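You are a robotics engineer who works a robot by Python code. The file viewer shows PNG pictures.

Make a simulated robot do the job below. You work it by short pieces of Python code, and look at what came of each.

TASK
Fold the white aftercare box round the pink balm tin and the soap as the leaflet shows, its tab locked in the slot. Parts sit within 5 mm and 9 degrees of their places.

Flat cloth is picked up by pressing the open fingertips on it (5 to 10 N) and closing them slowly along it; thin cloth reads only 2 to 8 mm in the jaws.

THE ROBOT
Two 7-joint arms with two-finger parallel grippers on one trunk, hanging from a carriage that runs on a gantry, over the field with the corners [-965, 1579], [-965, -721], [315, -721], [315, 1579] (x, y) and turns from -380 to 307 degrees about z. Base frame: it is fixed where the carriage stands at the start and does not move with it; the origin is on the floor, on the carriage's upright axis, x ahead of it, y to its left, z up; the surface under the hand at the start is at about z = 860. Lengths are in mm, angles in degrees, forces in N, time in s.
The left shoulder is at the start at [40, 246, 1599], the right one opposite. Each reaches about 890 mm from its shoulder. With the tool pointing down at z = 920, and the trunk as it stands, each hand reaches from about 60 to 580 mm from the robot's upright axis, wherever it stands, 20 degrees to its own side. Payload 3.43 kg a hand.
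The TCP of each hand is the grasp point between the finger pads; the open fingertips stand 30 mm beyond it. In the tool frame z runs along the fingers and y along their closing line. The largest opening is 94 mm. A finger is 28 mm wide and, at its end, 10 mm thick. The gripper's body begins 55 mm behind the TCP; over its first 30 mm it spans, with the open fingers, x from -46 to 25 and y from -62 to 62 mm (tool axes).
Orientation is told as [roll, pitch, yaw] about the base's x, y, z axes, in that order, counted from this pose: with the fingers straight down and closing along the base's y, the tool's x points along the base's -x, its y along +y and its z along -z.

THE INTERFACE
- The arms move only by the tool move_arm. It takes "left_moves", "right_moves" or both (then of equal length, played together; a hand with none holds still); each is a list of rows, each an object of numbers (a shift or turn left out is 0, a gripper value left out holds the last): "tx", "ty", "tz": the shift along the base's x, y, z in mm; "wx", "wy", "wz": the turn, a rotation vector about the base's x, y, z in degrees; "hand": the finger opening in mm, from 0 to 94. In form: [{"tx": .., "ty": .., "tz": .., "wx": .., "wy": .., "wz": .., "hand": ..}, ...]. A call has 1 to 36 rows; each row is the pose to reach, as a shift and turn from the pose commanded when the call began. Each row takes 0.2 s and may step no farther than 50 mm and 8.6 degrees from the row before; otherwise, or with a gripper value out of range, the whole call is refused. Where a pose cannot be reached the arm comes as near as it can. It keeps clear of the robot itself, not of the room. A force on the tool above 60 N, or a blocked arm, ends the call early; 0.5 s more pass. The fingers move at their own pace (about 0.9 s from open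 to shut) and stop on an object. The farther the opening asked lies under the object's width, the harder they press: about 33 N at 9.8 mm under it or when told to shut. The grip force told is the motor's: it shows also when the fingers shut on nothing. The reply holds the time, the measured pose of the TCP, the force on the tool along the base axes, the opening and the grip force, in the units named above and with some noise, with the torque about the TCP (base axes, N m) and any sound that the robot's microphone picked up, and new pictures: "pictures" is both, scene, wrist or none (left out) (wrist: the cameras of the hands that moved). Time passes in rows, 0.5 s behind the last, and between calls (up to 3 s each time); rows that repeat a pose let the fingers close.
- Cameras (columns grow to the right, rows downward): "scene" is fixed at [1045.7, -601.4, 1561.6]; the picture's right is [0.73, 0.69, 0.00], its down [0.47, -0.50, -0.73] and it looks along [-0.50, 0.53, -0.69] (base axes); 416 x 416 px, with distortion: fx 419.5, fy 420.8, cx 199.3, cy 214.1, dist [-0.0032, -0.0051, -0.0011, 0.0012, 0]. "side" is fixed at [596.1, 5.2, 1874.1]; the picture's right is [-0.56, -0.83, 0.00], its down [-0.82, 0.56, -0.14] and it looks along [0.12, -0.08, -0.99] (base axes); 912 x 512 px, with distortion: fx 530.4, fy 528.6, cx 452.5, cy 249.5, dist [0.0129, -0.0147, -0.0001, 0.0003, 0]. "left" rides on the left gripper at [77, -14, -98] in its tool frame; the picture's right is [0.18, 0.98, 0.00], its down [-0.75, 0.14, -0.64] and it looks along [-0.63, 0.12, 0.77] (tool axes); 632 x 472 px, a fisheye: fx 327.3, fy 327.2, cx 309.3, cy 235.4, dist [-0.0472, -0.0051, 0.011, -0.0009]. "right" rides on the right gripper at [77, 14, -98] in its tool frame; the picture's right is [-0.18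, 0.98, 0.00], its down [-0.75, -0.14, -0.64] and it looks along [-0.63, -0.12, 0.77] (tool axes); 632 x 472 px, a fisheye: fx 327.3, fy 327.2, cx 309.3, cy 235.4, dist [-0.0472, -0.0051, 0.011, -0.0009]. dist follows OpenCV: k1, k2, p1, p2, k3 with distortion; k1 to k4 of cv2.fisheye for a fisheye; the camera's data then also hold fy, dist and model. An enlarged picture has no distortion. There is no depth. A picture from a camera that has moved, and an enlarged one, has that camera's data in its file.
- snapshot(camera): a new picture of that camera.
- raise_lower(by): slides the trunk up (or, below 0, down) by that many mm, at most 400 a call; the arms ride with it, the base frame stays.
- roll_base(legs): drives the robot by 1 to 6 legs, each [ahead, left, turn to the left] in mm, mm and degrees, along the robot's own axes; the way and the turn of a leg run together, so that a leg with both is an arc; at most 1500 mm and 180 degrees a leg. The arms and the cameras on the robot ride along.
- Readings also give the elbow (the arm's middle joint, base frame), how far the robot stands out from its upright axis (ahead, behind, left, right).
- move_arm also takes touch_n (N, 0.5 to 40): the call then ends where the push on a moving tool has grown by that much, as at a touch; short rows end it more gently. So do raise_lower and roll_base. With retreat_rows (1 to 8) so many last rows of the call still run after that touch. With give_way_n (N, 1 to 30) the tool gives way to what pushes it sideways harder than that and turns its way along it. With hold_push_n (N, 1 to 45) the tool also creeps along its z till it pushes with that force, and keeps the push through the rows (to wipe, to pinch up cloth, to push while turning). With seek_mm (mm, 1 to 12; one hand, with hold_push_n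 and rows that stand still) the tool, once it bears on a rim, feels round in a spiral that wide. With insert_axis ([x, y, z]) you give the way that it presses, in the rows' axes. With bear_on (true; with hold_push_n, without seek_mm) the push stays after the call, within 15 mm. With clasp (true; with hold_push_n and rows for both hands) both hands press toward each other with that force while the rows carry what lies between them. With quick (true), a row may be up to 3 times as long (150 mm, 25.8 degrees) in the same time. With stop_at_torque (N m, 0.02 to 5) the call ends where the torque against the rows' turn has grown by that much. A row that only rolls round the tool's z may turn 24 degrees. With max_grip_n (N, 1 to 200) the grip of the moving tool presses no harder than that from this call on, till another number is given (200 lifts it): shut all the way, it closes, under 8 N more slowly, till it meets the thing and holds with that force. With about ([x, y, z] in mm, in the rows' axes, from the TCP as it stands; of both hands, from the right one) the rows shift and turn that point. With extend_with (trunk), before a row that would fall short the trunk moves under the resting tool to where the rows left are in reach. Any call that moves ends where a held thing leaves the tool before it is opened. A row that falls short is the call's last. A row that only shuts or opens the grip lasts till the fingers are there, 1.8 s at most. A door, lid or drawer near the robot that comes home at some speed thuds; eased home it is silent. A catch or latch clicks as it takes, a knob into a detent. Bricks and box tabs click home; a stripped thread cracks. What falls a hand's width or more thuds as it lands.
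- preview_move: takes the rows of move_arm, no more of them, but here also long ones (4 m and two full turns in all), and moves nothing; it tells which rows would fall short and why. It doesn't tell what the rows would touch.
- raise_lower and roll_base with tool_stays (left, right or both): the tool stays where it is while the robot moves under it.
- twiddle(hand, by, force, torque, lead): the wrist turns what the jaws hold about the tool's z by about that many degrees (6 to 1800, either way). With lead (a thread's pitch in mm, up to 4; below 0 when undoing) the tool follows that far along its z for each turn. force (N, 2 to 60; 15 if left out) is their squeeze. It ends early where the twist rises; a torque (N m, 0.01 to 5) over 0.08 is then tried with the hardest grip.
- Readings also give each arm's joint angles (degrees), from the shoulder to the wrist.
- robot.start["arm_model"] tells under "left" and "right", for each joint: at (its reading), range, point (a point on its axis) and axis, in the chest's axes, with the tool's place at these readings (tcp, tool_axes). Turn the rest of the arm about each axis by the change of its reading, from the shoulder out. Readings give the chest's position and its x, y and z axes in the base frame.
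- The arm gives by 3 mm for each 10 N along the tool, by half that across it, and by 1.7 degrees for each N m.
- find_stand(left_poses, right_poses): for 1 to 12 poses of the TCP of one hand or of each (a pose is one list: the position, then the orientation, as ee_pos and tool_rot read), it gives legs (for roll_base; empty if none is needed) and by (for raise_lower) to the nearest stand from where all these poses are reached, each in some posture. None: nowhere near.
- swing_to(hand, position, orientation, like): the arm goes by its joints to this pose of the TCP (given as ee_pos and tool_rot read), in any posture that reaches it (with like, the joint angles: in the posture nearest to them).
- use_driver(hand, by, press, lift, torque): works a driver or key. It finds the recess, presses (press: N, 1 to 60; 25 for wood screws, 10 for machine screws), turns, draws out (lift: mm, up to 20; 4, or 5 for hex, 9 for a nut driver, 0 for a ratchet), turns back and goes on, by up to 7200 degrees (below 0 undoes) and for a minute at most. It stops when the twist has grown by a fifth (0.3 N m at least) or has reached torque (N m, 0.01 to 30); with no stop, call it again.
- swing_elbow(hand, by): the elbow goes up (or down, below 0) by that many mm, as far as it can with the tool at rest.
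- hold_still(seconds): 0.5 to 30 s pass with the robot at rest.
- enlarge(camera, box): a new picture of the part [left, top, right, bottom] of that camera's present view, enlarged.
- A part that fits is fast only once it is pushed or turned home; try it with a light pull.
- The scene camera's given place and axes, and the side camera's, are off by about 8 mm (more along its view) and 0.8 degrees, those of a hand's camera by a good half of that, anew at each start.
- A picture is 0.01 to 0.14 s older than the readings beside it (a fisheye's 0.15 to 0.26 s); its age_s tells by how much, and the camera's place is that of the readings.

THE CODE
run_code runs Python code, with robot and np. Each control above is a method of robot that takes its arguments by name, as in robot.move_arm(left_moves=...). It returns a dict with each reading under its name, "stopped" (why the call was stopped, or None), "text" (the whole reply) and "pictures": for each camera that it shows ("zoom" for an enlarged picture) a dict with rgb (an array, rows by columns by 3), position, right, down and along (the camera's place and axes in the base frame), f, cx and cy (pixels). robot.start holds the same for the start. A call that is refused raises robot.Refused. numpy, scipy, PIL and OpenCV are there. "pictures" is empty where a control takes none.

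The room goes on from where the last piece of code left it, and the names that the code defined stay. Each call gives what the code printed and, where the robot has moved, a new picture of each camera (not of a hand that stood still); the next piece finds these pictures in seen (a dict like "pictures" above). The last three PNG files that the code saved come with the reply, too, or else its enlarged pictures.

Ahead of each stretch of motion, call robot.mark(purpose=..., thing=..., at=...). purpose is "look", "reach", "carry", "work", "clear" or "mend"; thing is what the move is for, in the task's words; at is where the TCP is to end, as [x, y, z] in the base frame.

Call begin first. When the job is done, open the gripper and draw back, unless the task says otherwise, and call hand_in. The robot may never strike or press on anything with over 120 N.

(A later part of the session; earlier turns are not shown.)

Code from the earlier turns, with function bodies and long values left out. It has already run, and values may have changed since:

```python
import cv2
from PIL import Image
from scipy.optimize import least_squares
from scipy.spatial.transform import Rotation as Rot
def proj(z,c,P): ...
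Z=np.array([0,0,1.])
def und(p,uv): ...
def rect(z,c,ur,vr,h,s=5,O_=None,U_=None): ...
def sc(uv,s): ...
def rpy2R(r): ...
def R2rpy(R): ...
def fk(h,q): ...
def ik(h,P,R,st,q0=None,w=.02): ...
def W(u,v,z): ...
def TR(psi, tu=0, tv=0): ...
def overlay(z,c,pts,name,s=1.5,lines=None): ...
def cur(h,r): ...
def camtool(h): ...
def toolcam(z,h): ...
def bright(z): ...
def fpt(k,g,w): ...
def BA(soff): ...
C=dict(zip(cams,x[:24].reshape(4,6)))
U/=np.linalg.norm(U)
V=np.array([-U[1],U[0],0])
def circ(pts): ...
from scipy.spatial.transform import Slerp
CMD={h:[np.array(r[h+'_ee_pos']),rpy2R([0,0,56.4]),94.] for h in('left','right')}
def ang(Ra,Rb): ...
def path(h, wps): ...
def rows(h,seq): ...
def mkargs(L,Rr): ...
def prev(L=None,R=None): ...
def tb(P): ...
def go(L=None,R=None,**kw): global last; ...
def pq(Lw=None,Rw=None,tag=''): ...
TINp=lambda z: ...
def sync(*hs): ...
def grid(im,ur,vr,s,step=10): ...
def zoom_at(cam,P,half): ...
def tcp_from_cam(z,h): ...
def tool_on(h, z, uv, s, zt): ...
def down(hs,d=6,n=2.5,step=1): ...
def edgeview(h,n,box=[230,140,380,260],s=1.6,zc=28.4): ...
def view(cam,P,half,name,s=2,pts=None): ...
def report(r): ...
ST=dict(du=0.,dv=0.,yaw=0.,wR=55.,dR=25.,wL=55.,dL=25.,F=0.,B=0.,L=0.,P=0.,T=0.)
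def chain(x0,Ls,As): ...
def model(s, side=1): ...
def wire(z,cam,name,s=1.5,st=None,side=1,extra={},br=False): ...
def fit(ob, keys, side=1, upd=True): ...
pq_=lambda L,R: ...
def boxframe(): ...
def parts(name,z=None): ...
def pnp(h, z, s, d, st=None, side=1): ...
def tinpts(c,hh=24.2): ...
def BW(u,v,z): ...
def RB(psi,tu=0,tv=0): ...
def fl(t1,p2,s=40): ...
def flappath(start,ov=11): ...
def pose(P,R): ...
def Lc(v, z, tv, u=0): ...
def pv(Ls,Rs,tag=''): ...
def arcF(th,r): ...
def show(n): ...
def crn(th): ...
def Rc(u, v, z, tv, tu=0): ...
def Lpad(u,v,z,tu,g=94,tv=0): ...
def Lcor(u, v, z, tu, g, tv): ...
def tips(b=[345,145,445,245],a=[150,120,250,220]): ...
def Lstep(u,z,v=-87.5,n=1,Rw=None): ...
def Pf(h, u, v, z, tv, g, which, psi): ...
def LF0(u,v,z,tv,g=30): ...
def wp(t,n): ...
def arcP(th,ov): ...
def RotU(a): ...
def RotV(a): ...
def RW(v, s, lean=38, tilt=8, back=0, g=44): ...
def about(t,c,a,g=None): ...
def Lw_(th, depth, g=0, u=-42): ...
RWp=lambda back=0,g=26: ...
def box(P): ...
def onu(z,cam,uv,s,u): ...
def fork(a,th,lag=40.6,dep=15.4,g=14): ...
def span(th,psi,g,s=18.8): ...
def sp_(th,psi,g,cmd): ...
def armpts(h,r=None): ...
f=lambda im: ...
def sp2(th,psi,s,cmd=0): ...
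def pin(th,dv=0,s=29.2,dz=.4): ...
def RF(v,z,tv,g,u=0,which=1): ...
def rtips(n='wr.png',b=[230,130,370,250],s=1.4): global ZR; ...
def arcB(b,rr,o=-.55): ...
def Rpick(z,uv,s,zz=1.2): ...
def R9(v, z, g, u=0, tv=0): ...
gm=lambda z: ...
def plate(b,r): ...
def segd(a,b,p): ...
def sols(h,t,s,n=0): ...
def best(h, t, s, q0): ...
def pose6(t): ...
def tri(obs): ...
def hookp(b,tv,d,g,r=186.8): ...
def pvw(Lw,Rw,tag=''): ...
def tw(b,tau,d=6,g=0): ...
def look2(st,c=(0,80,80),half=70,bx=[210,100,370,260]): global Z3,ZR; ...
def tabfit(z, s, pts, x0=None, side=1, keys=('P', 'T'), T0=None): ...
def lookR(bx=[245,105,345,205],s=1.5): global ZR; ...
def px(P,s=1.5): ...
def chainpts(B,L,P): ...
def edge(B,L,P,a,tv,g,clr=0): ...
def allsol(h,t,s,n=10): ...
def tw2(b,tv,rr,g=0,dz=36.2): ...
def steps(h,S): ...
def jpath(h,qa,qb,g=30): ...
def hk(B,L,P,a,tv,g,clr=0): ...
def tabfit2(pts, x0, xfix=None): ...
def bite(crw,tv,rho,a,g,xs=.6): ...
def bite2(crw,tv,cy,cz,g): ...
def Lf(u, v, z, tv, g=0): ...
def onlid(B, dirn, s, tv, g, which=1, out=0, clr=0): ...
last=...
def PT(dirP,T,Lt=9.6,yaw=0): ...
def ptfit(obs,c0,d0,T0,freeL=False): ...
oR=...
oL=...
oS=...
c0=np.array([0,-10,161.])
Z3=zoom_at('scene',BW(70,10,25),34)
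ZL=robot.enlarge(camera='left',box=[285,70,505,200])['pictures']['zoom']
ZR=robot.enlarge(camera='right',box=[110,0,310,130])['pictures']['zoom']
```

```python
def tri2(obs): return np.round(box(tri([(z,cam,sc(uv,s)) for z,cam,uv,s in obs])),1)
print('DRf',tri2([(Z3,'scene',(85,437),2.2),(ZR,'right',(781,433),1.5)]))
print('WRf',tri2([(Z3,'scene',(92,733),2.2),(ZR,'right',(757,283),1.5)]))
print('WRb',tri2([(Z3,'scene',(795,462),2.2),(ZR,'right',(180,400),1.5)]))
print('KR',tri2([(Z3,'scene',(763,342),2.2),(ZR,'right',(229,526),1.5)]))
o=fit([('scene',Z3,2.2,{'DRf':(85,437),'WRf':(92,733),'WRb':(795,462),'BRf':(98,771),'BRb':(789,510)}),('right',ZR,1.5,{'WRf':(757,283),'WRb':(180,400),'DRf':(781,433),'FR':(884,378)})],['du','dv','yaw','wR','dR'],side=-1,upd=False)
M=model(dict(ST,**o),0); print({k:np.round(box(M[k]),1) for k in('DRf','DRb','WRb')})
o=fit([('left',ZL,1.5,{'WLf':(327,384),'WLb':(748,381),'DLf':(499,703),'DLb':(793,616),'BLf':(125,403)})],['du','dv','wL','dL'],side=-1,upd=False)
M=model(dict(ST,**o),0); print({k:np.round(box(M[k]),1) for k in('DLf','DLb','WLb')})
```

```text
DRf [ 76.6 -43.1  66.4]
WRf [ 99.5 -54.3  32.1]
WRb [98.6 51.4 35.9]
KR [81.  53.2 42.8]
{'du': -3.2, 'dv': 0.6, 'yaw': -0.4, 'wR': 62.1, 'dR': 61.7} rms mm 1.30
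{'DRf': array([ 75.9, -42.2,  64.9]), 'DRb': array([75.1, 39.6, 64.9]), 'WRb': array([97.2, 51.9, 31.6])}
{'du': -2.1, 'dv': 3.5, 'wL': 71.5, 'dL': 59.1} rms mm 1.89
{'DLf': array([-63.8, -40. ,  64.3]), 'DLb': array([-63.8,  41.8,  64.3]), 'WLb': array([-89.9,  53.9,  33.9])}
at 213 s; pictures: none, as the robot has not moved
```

```python
ST.update(du=-3.3,dv=2.4,yaw=-.8,wR=62,dR=61.5,wL=71,dL=59.5,T=104)
Rs=[onlid(92,d_,s_,tv_,34) for d_,s_,tv_ in((119,120.5,-31),(122.5,117.5,-38),(127,114,-44),(132,110,-47),(137,105.5,-45),(140,103,-43))]
steps('right',Rs); pv(None,Rs)
robot.mark(purpose='work',thing='lid of the aftercare box',at=list(Rs[-1][0]))
r=go(None,Rs)
Z3=zoom_at('scene',BW(0,0,55),52); wire(Z3,'scene','b.png',2.2,st=dict(ST,B=90,L=50,P=0),side=-1,br=True)
ZL=robot.enlarge(camera='left',box=[285,70,565,350])['pictures']['zoom']; wire(ZL,'left','wl.png',1.5,st=dict(ST,B=90,L=50,P=0),side=-1,br=True)
```

```text
right steps mm [3, 7, 9, 10, 11, 6] deg max 7.0 end [ -1.8 -15.8 140.2]
 | every row is in reach
t 214.4 stopped: None
  left box [-47.4 -87.6  47.4] err [ 1.5 -2.1 -0. ] aerr 0.8 F [0.7, -1.23, 2.1] open 0.8 grip 33.3 q [  34   -6 -142   84   57  -90   -7]
  right box [ -4.8 -13.7 140.2] err [ 0.5 -0.3 -0. ] aerr 0.2 F [0.13, 0.48, 2.4] open 34.3 grip 0.0 q [  71   20 -119   92  -68   22   72]
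  ['stops so far: 2']
at 214 s; pictures: scene, right, side, b.png, wl.png
```

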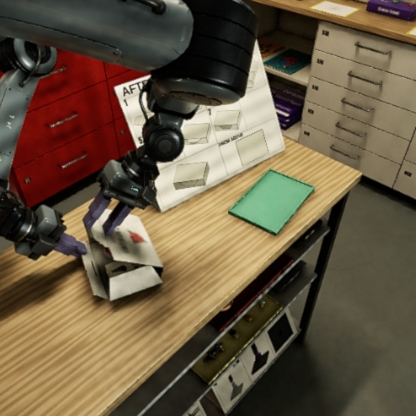

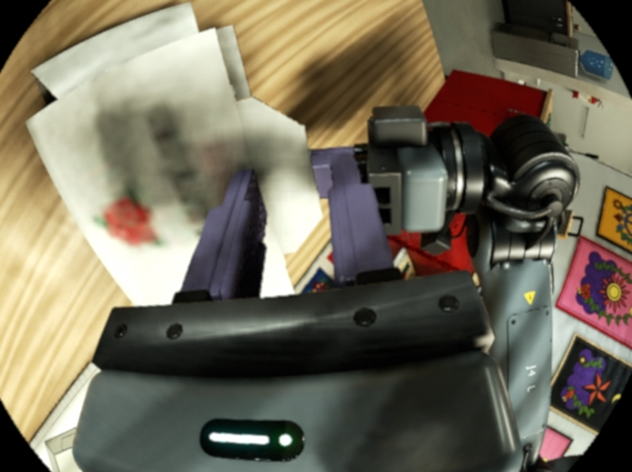

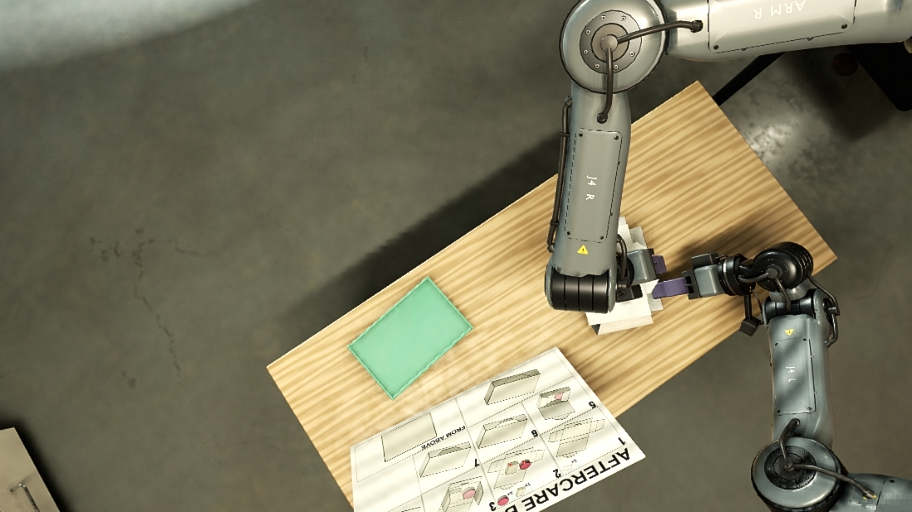

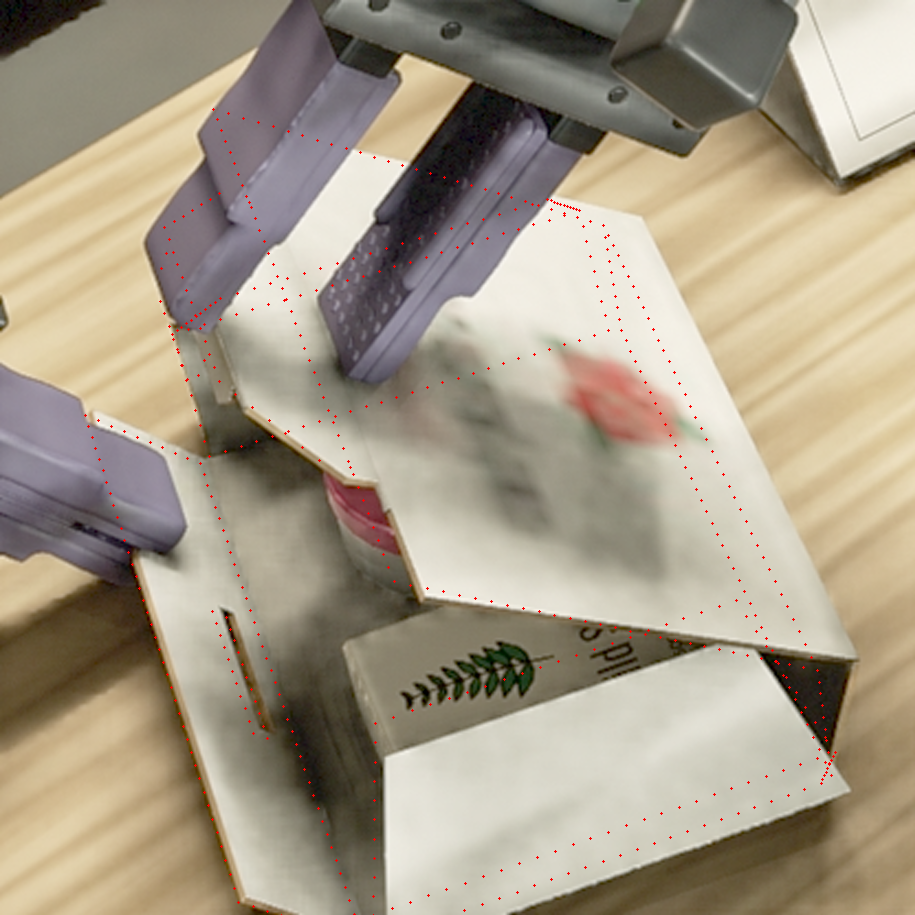

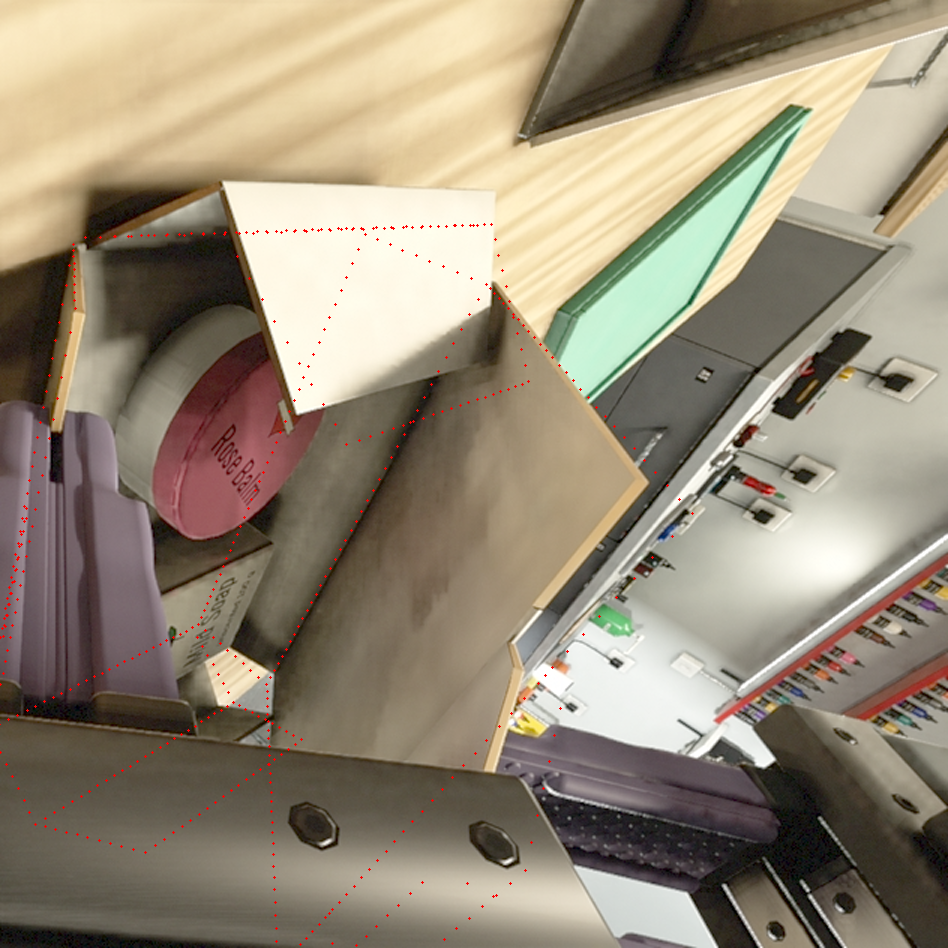

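```python
ST.update(B=75,L=68,P=0,wR=50,dR=85,wL=58,dL=85)
ZR=robot.enlarge(camera='right',box=[10,0,330,200])['pictures']['zoom']
o=fit([('scene',Z3,2.2,{'KR':(858,660),'KL':(641,218),'LR':(424,598),'PR2':(246,408),'PR1':(349,481),'WRb':(850,790),'DRf':(385,756),'FR':(241,903),'FL':(90,417)}),('left',ZL,1.5,{'WLf':(223,182),'WLb':(495,190),'DLf':(298,414),'DLb':(493,360),'LL':(648,482),'KL':(496,283)})],['du','dv','yaw','F','B','L','P','wR','dR','wL','dL'],side=-1,upd=True)
M=model(ST,0); print({k:np.round(box(M[k]),1).tolist() for k in('DRb','DLb','KR','LR','PR2')})
wire(ZR,'right','wr.png',1.5,side=-1,br=True); wire(Z3,'scene','b.png',2.2,side=-1,br=True); wire(ZL,'left','wl.png',1.5,side=-1,br=True)
```

```text
{'du': -2.7, 'dv': 3.1, 'yaw': -0.8, 'F': 50.8, 'B': 76.0, 'L': 68.0, 'P': 1.2, 'wR': 47.9, 'dR': 100.4, 'wL': 57.2, 'dL': 87.0} rms mm 0.33
{'DRb': [70.2, 40.9, 47.6], 'DLb': [-67.2, 40.9, 53.5], 'KR': [80.2, 64.3, 37.6], 'LR': [80.2, -26.5, 103.6], 'PR2': [26.0, -48.2, 118.7]}
at 214 s; pictures: wr.png, b.png, wl.png
```

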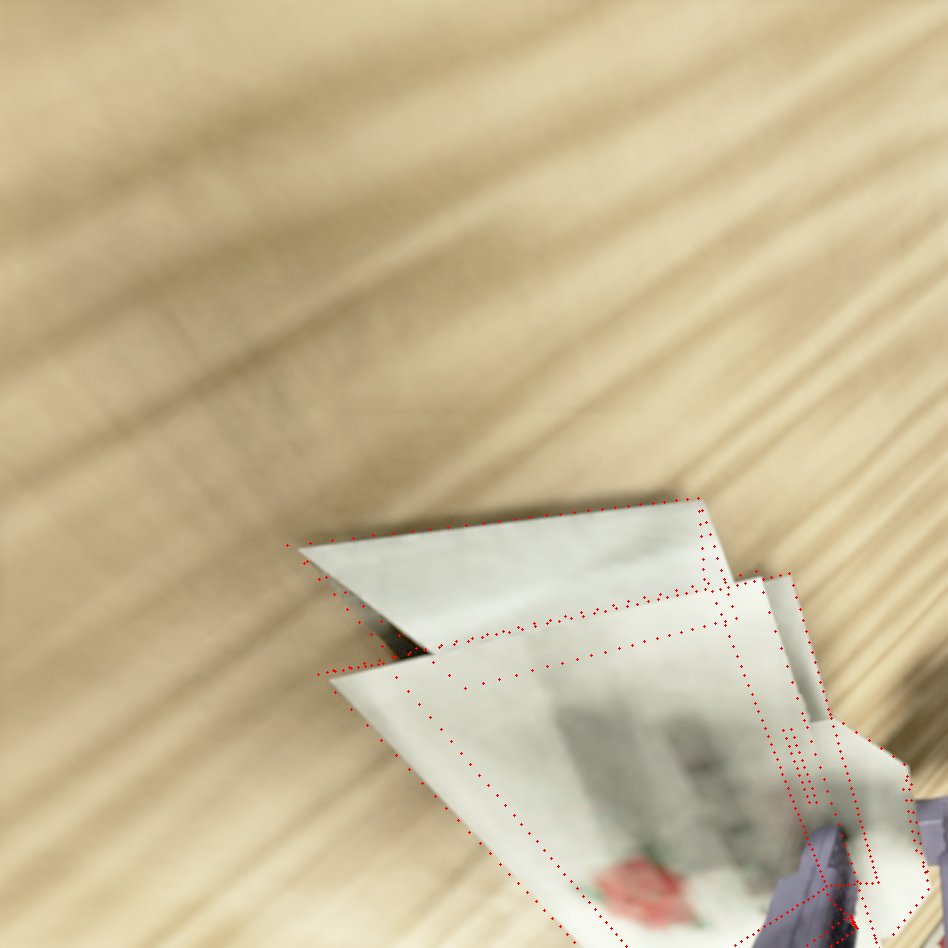

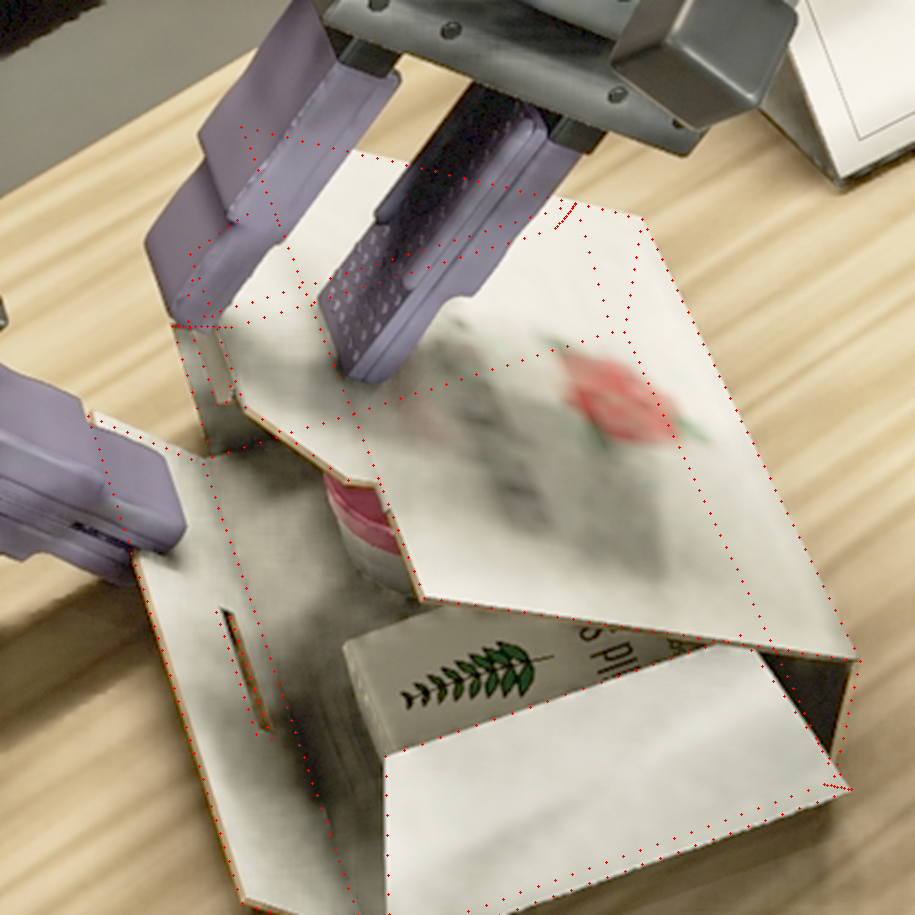

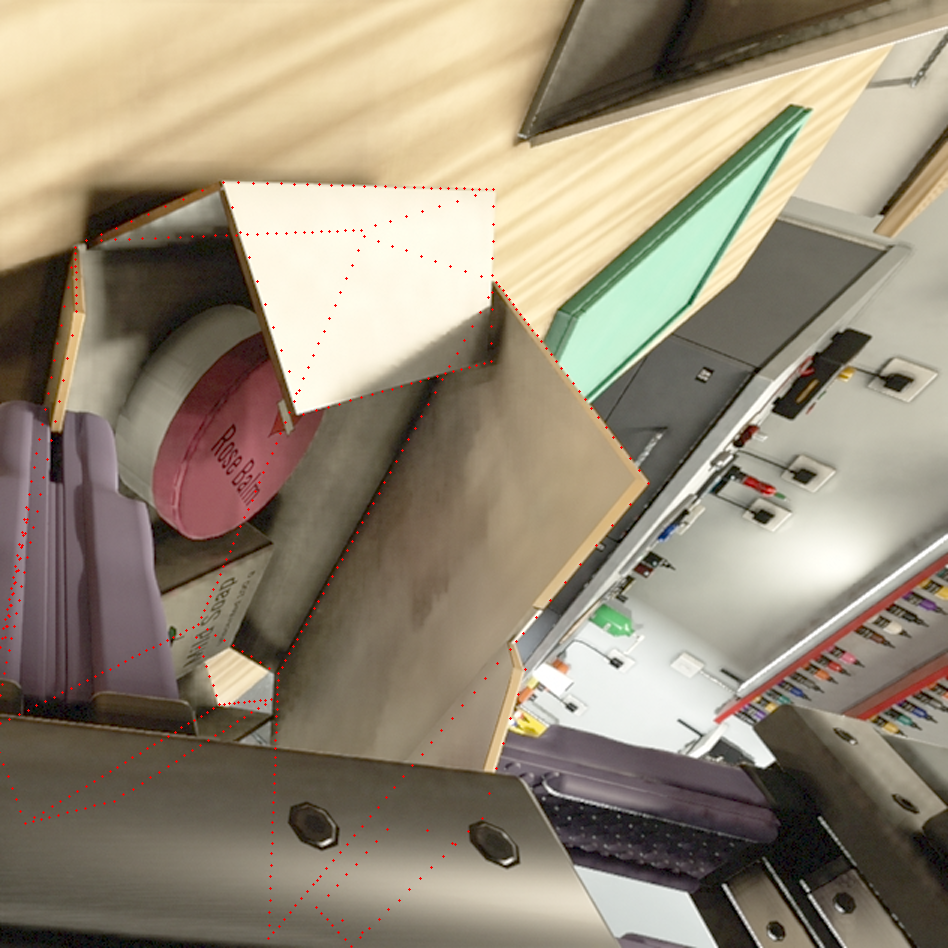

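```python
ST.update(dR=90)
print(box(onlid(76,144,110,-43,34)[0]),box(CMD['right'][0]))
Rw=[wp(onlid(77,150,90,-36,34),2),wp(onlid(78,157,96,-22,34,-1),2),wp(onlid(80,162,70,-13,34,-1),2)]
Rs=path('right',Rw)
t3=Rs[-1]; t4=onlid(80,165.5,80,-11,92,-1)
Rs+=[(t3[0]+(t4[0]-t3[0])*f_,Slerp([0,1],Rot.from_matrix([t3[1],t4[1]]))(f_).as_matrix(),92) for f_ in(.4,.75,.95,1)]
steps('right',Rs); pv(None,Rs+[onlid(88,168,80,-19,80,-1)])
```

```text
[ -1.8 -15.2 137.6] [ -2.4 -16.5 140.2]
right steps mm [11, 11, 12, 11, 10, 10, 7, 6, 4, 1] deg max 7.0 end [-1.8 35.8 81. ]
 | every row is in reach
at 214 s; pictures: scene, side
```

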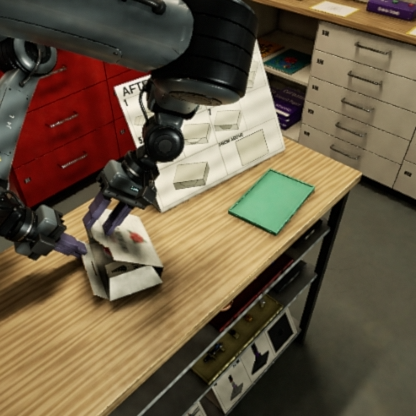

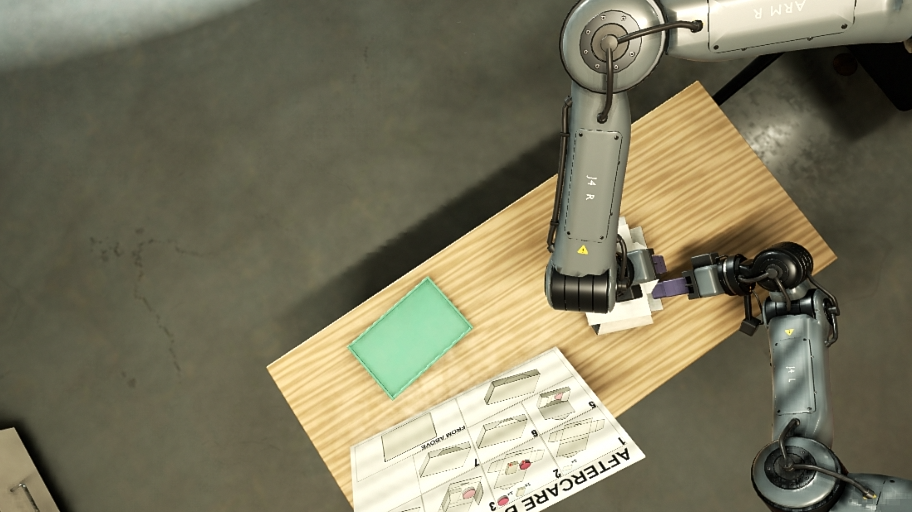

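```python
Rs=[(p_+1.5*Z,R_,g_) for p_,R_,g_ in Rs]
robot.mark(purpose='work',thing='lid of the aftercare box',at=list(Rs[-1][0]))
r=go(None,Rs)
def look3(st,cs=(0,0,35),half=48,bl=[285,70,525,310],br_=[130,0,470,260]):
    global Z3,ZL,ZR
    Z3=zoom_at('scene',BW(*cs),half); wire(Z3,'scene','b.png',2.2,st=st,side=-1,br=True)
    ZL=robot.enlarge(camera='left',box=bl)['pictures']['zoom']; wire(ZL,'left','wl.png',1.5,st=st,side=-1,br=True)
    ZR=robot.enlarge(camera='right',box=br_)['pictures']['zoom']; wire(ZR,'right','wr.png',1.5,st=st,side=-1,br=True)
look3(dict(ST,B=80,L=85,P=0,wR=46,dR=108,wL=50,dL=105))
```

```text
t 216.5 stopped: None
  left box [-47.5 -87.5  47.5] err [ 1.3 -2.1  0.1] aerr 0.8 F [1.28, 0.29, 1.0] open 0.8 grip 33.1 q [  34   -6 -142   85   57  -91   -7]
  right box [-2.7 37.2 81.1] err [ 1.3 -1.7 -1.4] aerr 0.4 F [-0.42, -1.13, 1.0] open 92.1 grip 0.9 q [  70   22 -123   99  -55  -13   77]
  ['stops so far: 2']
at 217 s; pictures: scene, right, side, b.png, wl.png, wr.png
```

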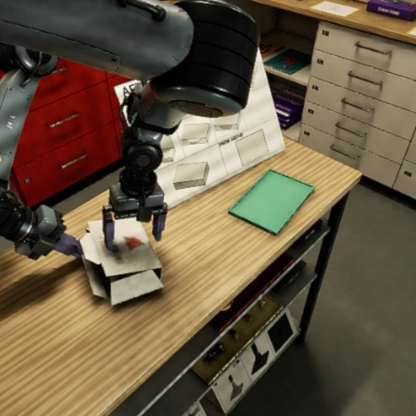

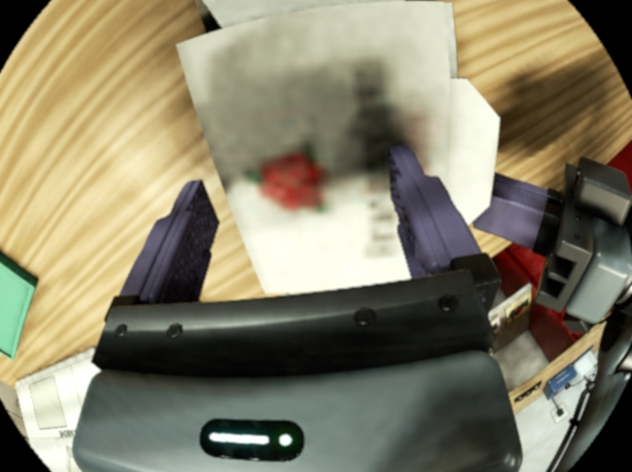

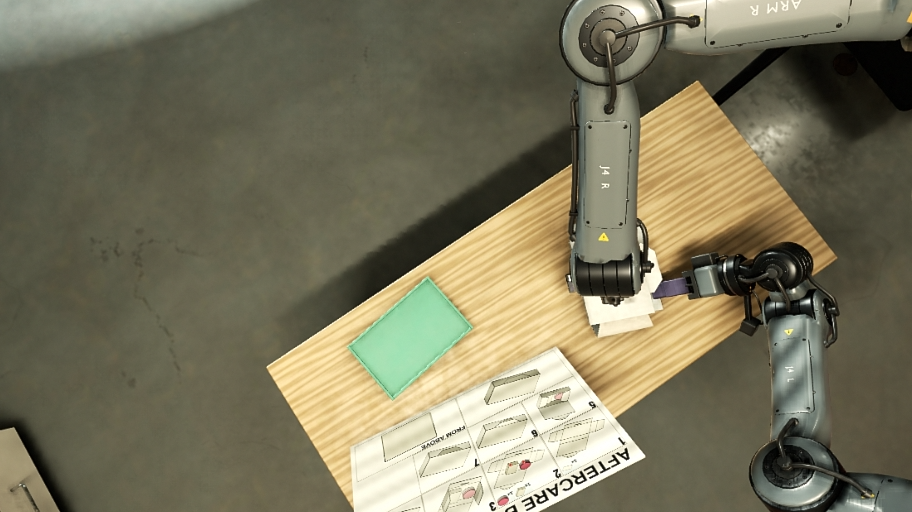

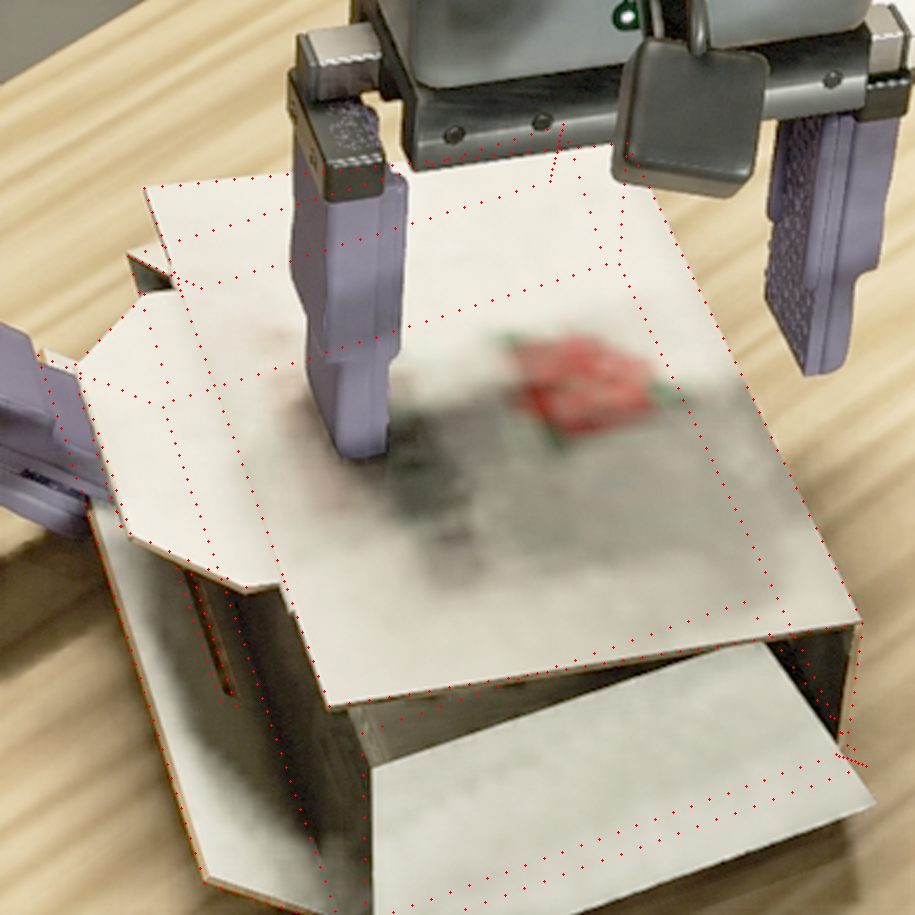

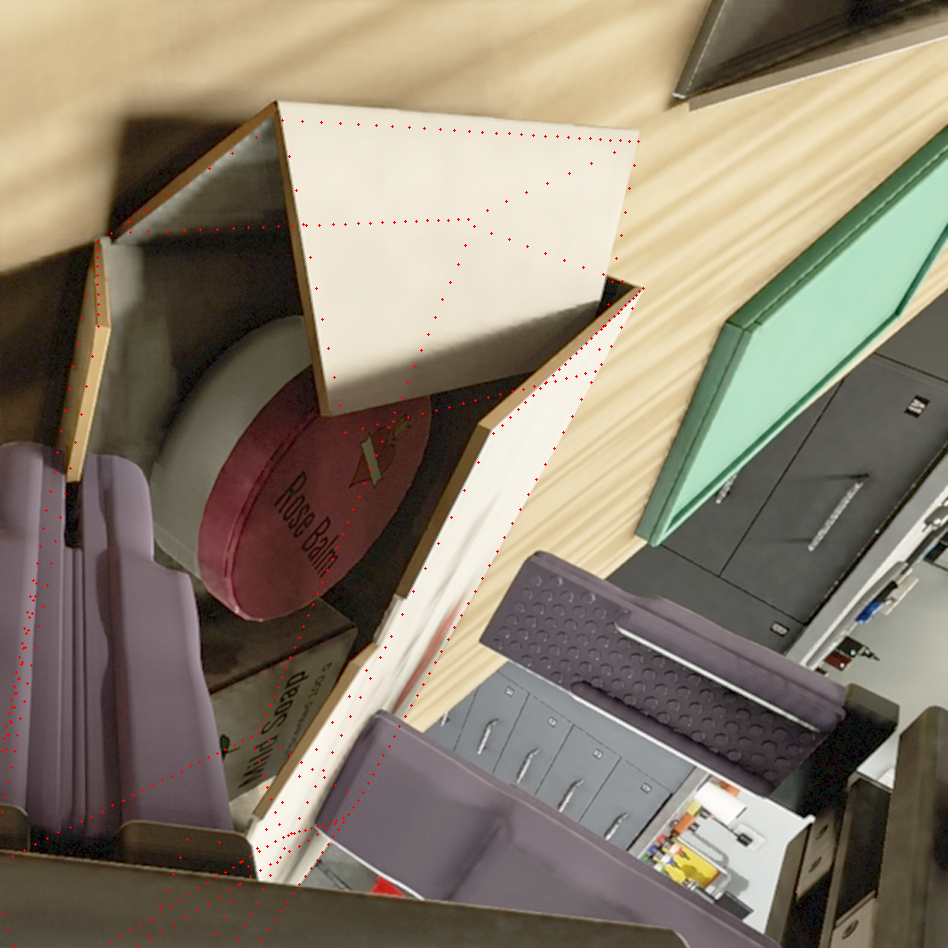

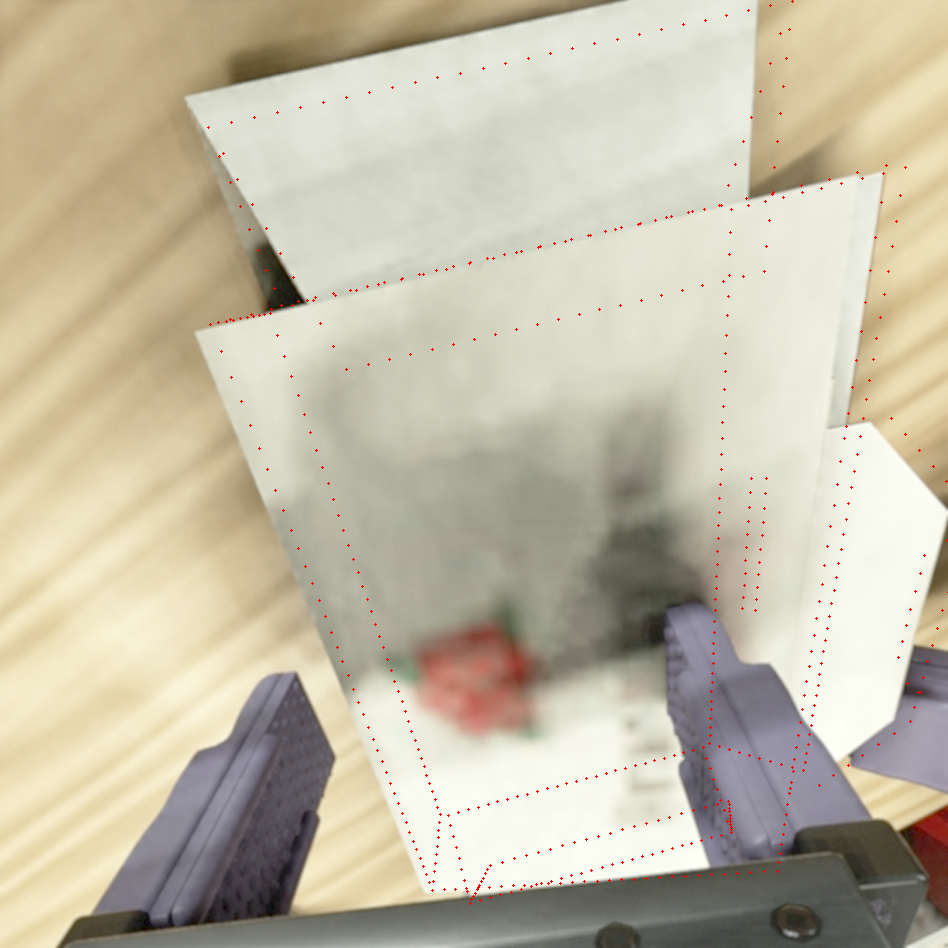

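```python
ST.update(B=80,L=85,P=0,wR=38,dR=115,wL=45,dL=110)
sS={'KR':(862,623),'LR':(329,708),'LL':(145,188),'PR2':(130,536),'PL2':(77,369),'PR1':(248,590),'WRb':(875,802),'DRf':(372,768),'DRb':(760,643),'FR':(205,880),'FL':(45,349),'WLf':(127,255)}
o=fit([('scene',Z3,2.2,sS)],['du','dv','yaw','F','B','L','P','wR','dR','wL'],side=-1,upd=True)
def camoff(cam,z,s,pp,side=-1,st=None):
    # where the model's points must be shifted (box axes) to match this camera's picture
    M=model(st or ST,side)
    def f(x): return np.concatenate([(proj(z,C[cam],M[k]+x[0]*U+x[1]*V+x[2]*Z)[0]-sc(uv,s))*np.linalg.norm(M[k]-z['position'])/z['f'] for k,uv in pp.items()])
    o=least_squares(f,[0,0,0]); print(cam,'offset',np.round(o.x,1),'rms %.2f'%np.sqrt(np.mean(o.fun**2))); return o.x
oR_=camoff('right',ZR,1.5,{'KR':(195,332),'KL':(428,890),'LR':(857,178),'PR1':(871,422),'PL1':(835,758)})
oL_=camoff('left',ZL,1.5,{'KL':(643,289),'LL':(490,431),'FL':(98,323),'GL':(95,243),'PL1':(374,660)})
o=fit([('left',ZL,1.5,{'WLf':(277,102),'WLb':(638,130),'DLf':(331,414)})],['wL','dL'],side=-1,upd=True)
M=model(ST,0); print({k:np.round(box(M[k]),1).tolist() for k in('DRb','DLb','KR','LR','PR2','TR2')})
pm,Rm=cur('right',last); print('near edge',box(pm+Rm@np.array([0,46,30.8])),'far edge',box(pm+Rm@np.array([0,-46,30.8])))
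```

```text
{'du': -2.8, 'dv': 3.3, 'yaw': -1.0, 'F': 52.6, 'B': 79.8, 'L': 85.6, 'P': 1.6, 'wR': 32.6, 'dR': 121.3, 'wL': 44.0} rms mm 0.40
right offset [-0.1  0.6 -2.8] rms 3.68
left offset [-0.2 -0.9  0.4] rms 0.85
{'wL': 46.4, 'dL': 112.0} rms mm 0.31
{'DRb': [74.4, 40.9, 37.0], 'DLb': [-67.7, 40.9, 40.7], 'KR': [80.2, 61.8, 38.1], 'LR': [80.2, -46.8, 66.4], 'PR2': [26.0, -72.6, 72.4], 'TR2': [13.3, -72.4, 62.8]}
near edge [  0.  -17.2  59.8] far edge [-0.5 73.1 41.9]
at 217 s; pictures: none, as the robot has not moved
```

```python
oR_=camoff('right',ZR,1.5,{'KR':(195,332),'KL':(428,890),'LR':(857,178),'PR1':(871,422)})
def clamp(dirn,vf=55.95,zf=30.4,g=92,dz=0):
    # far pad's edge on the back wall, near finger's inner edge on the lid
    from scipy.optimize import brentq
    sl=np.tan(np.radians(180-dirn))
    lam=brentq(lambda l: zf+g*np.sin(l)-(38.75+(55-(55.95-g*np.cos(l)))*sl+.95*np.hypot(1,sl)),-.3,.8)
    return RF(vf,zf+dz,-np.degrees(lam),g)
OFF=np.array([-1.5,1.0,.6])
Rw=[wp(clamp(166,68,30),2),wp(clamp(168,56.5),3)]
Rs=path('right',Rw); steps('right',Rs); pv(None,Rs+[clamp(180)])
```

```text
right offset [-0.5  2.6 -1.5] rms 0.79
right steps mm [5, 2, 2, 5, 7] deg max 4.4 end [-1.5 22.9 74.6]
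 | every row is in reach
at 217 s; pictures: scene, side
```

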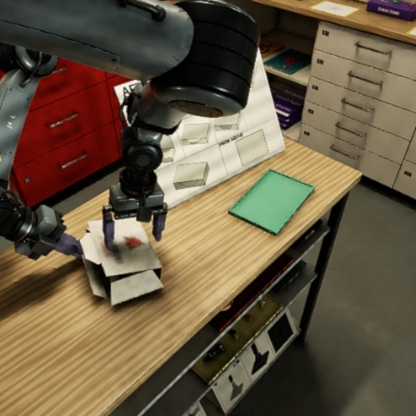

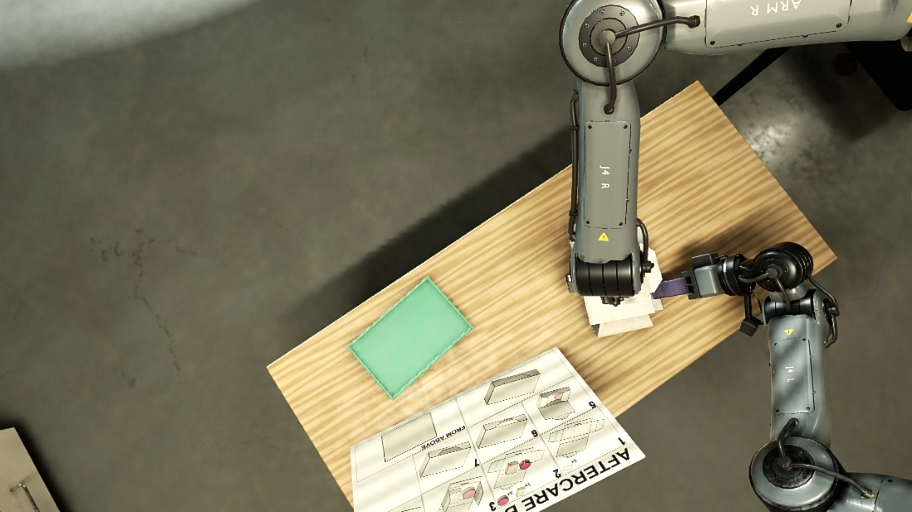

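```python
OFF=np.array([-1.5,2.2,.4])
Rw=[wp(clamp(166,68,30),2),wp(clamp(168,56),3)]
Rs=path('right',Rw)
robot.mark(purpose='work',thing='back wall and lid of the aftercare box',at=list(Rs[-1][0]))
r=go(None,Rs)
look3(dict(ST,B=90,L=78,P=0))
```

```text
t 217.9 stopped: None
  left box [-47.4 -88.1  47.6] err [ 1.5 -2.7  0.2] aerr 0.8 F [-0.22, -2.45, 0.5] open 0.8 grip 33.0 q [  34   -6 -142   84   57  -90   -7]
  right box [-3.9 26.6 73.3] err [ 0.  -0.4 -1.2] aerr 0.1 F [-0.17, 2.62, 1.4] open 92.2 grip 1.3 q [  69   21 -123   94  -55   -5   75]
  ['stops so far: 2']
at 218 s; pictures: scene, right, side, b.png, wl.png, wr.png
```

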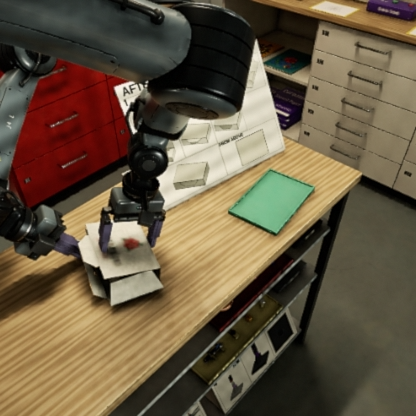

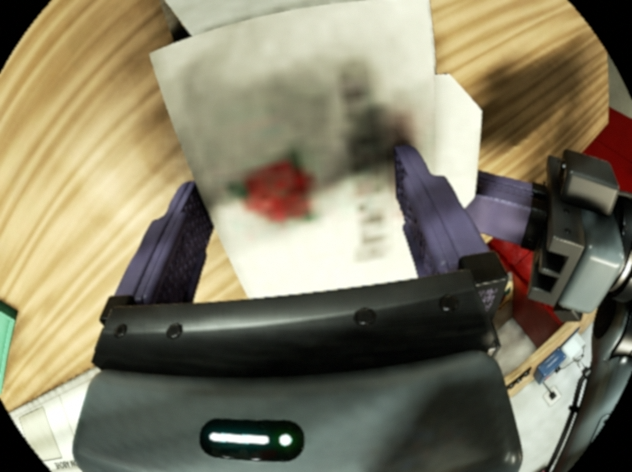

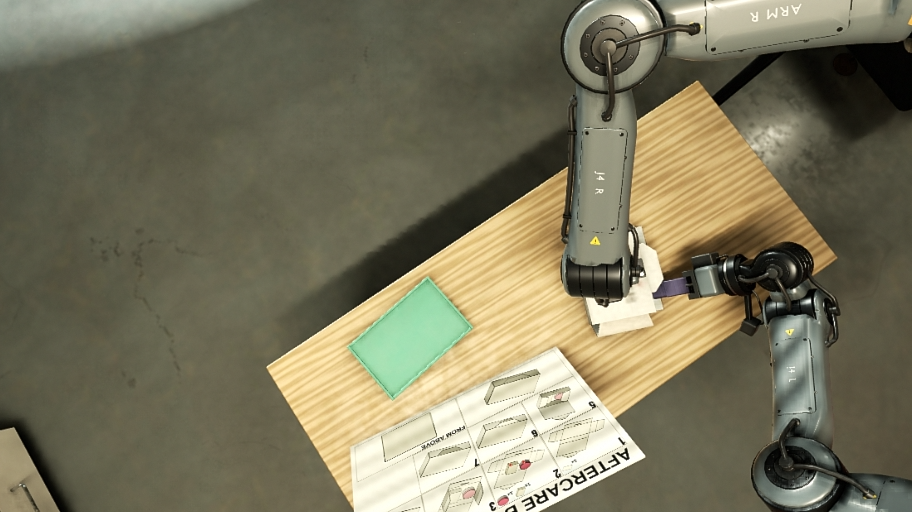

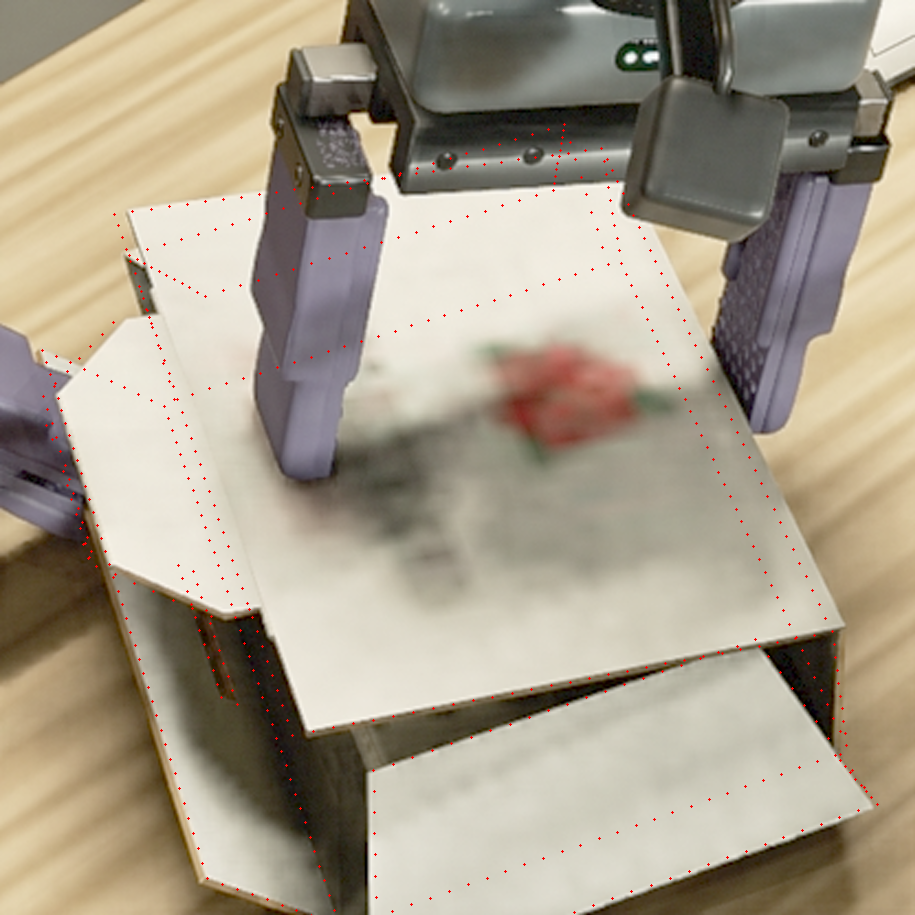

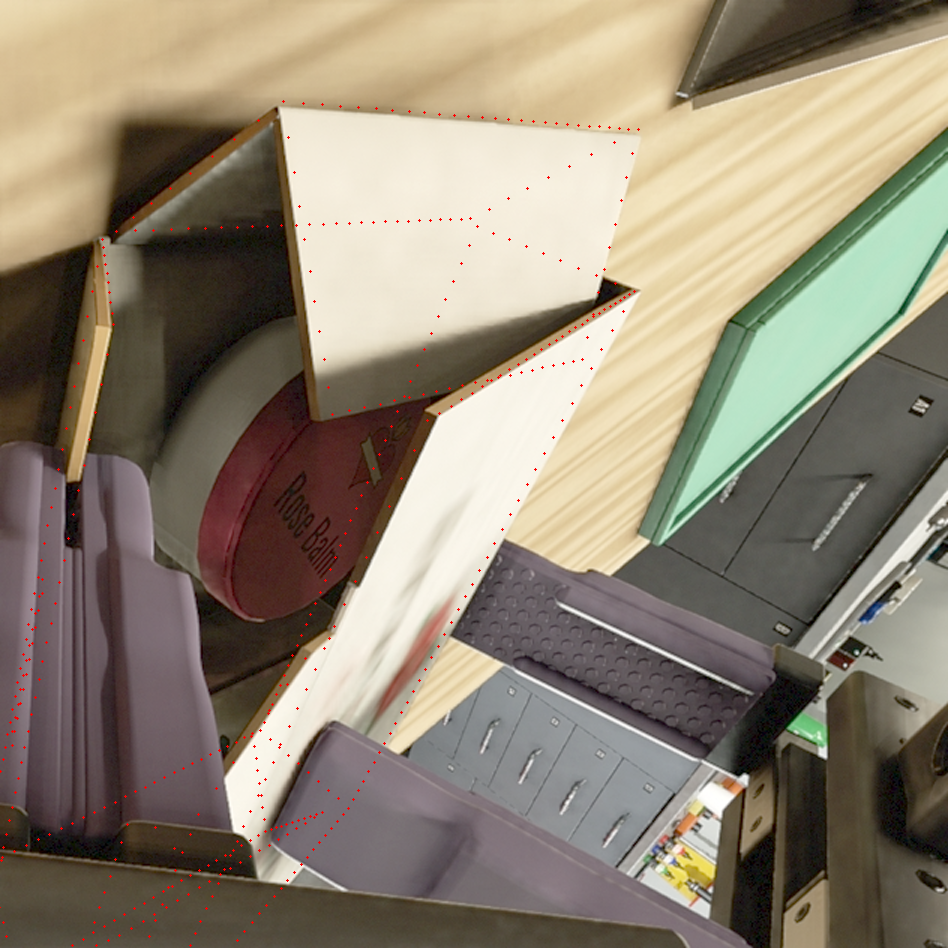

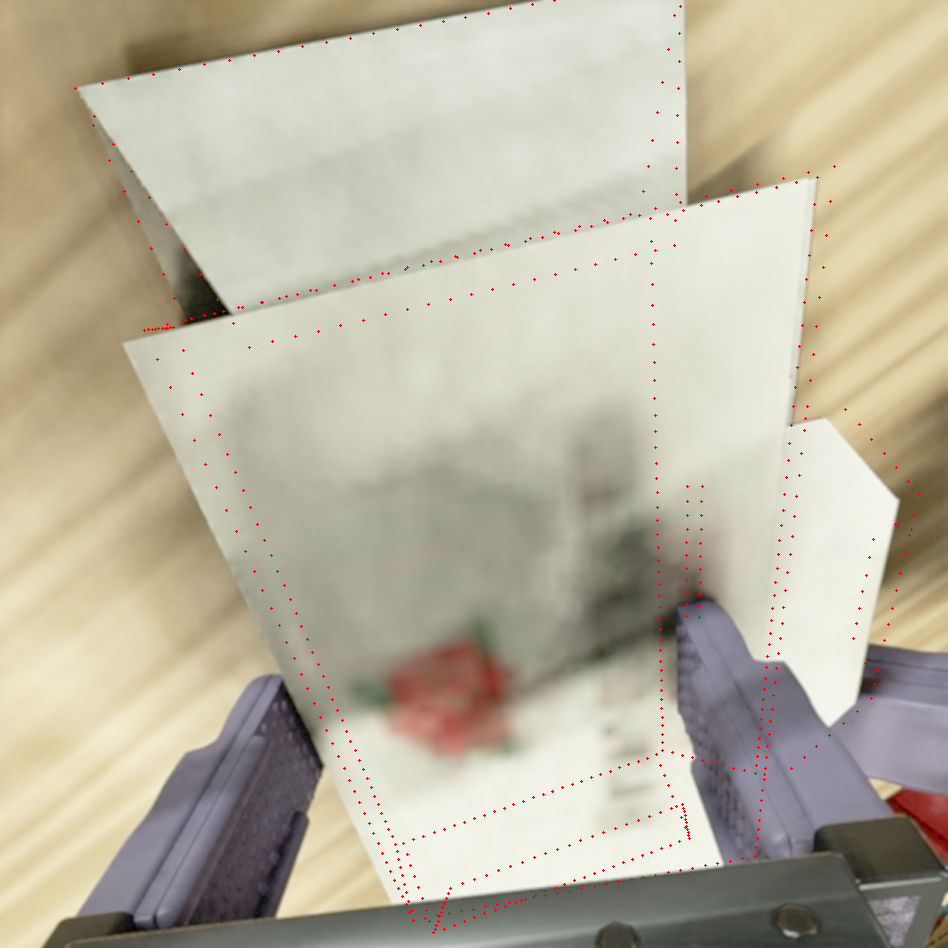

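```python
o=fit([('scene',Z3,2.2,{'KR':(845,627),'LR':(309,732),'LL':(127,212),'PR2':(111,566),'PL2':(57,397),'PR1':(229,613),'WRb':(873,805),'DRf':(369,771),'FR':(202,881),'FL':(42,351),'WLf':(125,255)})],['du','dv','yaw','F','B','L','P','wR','dR','wL'],side=-1,upd=True)
OFF=np.array([-1.0,3.0,.6])
def clamp(dirn,vf=55.95,zf=30.4,g=92,dz=0,u=-46):
    from scipy.optimize import brentq
    sl=np.tan(np.radians(180-dirn))
    lam=brentq(lambda l: zf+g*np.sin(l)-(38.75+(55-(55.95-g*np.cos(l)))*sl+.95*np.hypot(1,sl)),-.3,.8)
    return RF(vf,zf+dz,-np.degrees(lam),g,u)
print(box(clamp(168,u=0)[0]),box(CMD['right'][0]))
Rs=path('right',[wp(clamp(167.5,57.5,u=-22),2),wp(clamp(167.5,56.5),2)])
LO=np.array(last['left_ee_pos'])-CMD['left'][0]; print('L offset',np.array([U,V,Z])@LO)
CMD['left'][0]=CMD['left'][0]+.3*U-2.0*V   # the base move left the true command here
p,R,g=CMD['left']
Ls=[(p,R,0)]*4+[(p,R,6.5),(p-5*R[:,2],R,6.5),(p-12*R[:,2],R,6.5)]
sv=list(CMD['left']); CMD['left']=list(Ls[-1])
Ls+=path('left',[wp(Lf(-55,-91,39,39,6.5),2),wp(Lf(-64,-90,23,39,0),2)]); CMD['left']=sv
steps('left',Ls); steps('right',Rs); pv(Ls,Rs)
n=len(Ls); Rx=Rs+[Rs[-1]]*(n-len(Rs))
pv(Ls+[Lf(-64,-55,29,39)]*2+[Lf(-64,-75,29,39),Lf(-50,-100,50,39),Lf(-20,-85,62,39),Lf(0,-66,54,39),Lf(0,-70,30,39),Lf(0,-57,19,39)],Rx+[Rs[-1],clamp(180,dz=-6)],'to the end')
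```

```text
{'du': -2.7, 'dv': 2.5, 'yaw': -1.0, 'F': 52.8, 'B': 84.1, 'L': 84.0, 'P': 1.9, 'wR': 32.7, 'dR': 120.1, 'wL': 47.6} rms mm 0.26
[-1.  24.4 74.6] [-1.6 24.4 74.4]
L offset [ 1.5 -2.7  0.2]
left steps mm [0, 0, 0, 0, 0, 5, 7, 17, 9, 7, 10] deg max 0.2 end [ -64.  -117.2   40.6]
right steps mm [10, 11, 12, 12] deg max 0.2 end [-47.   25.3  74.9]
 | every row is in reach
to the end | every row is in reach
at 218 s; pictures: scene, side
```

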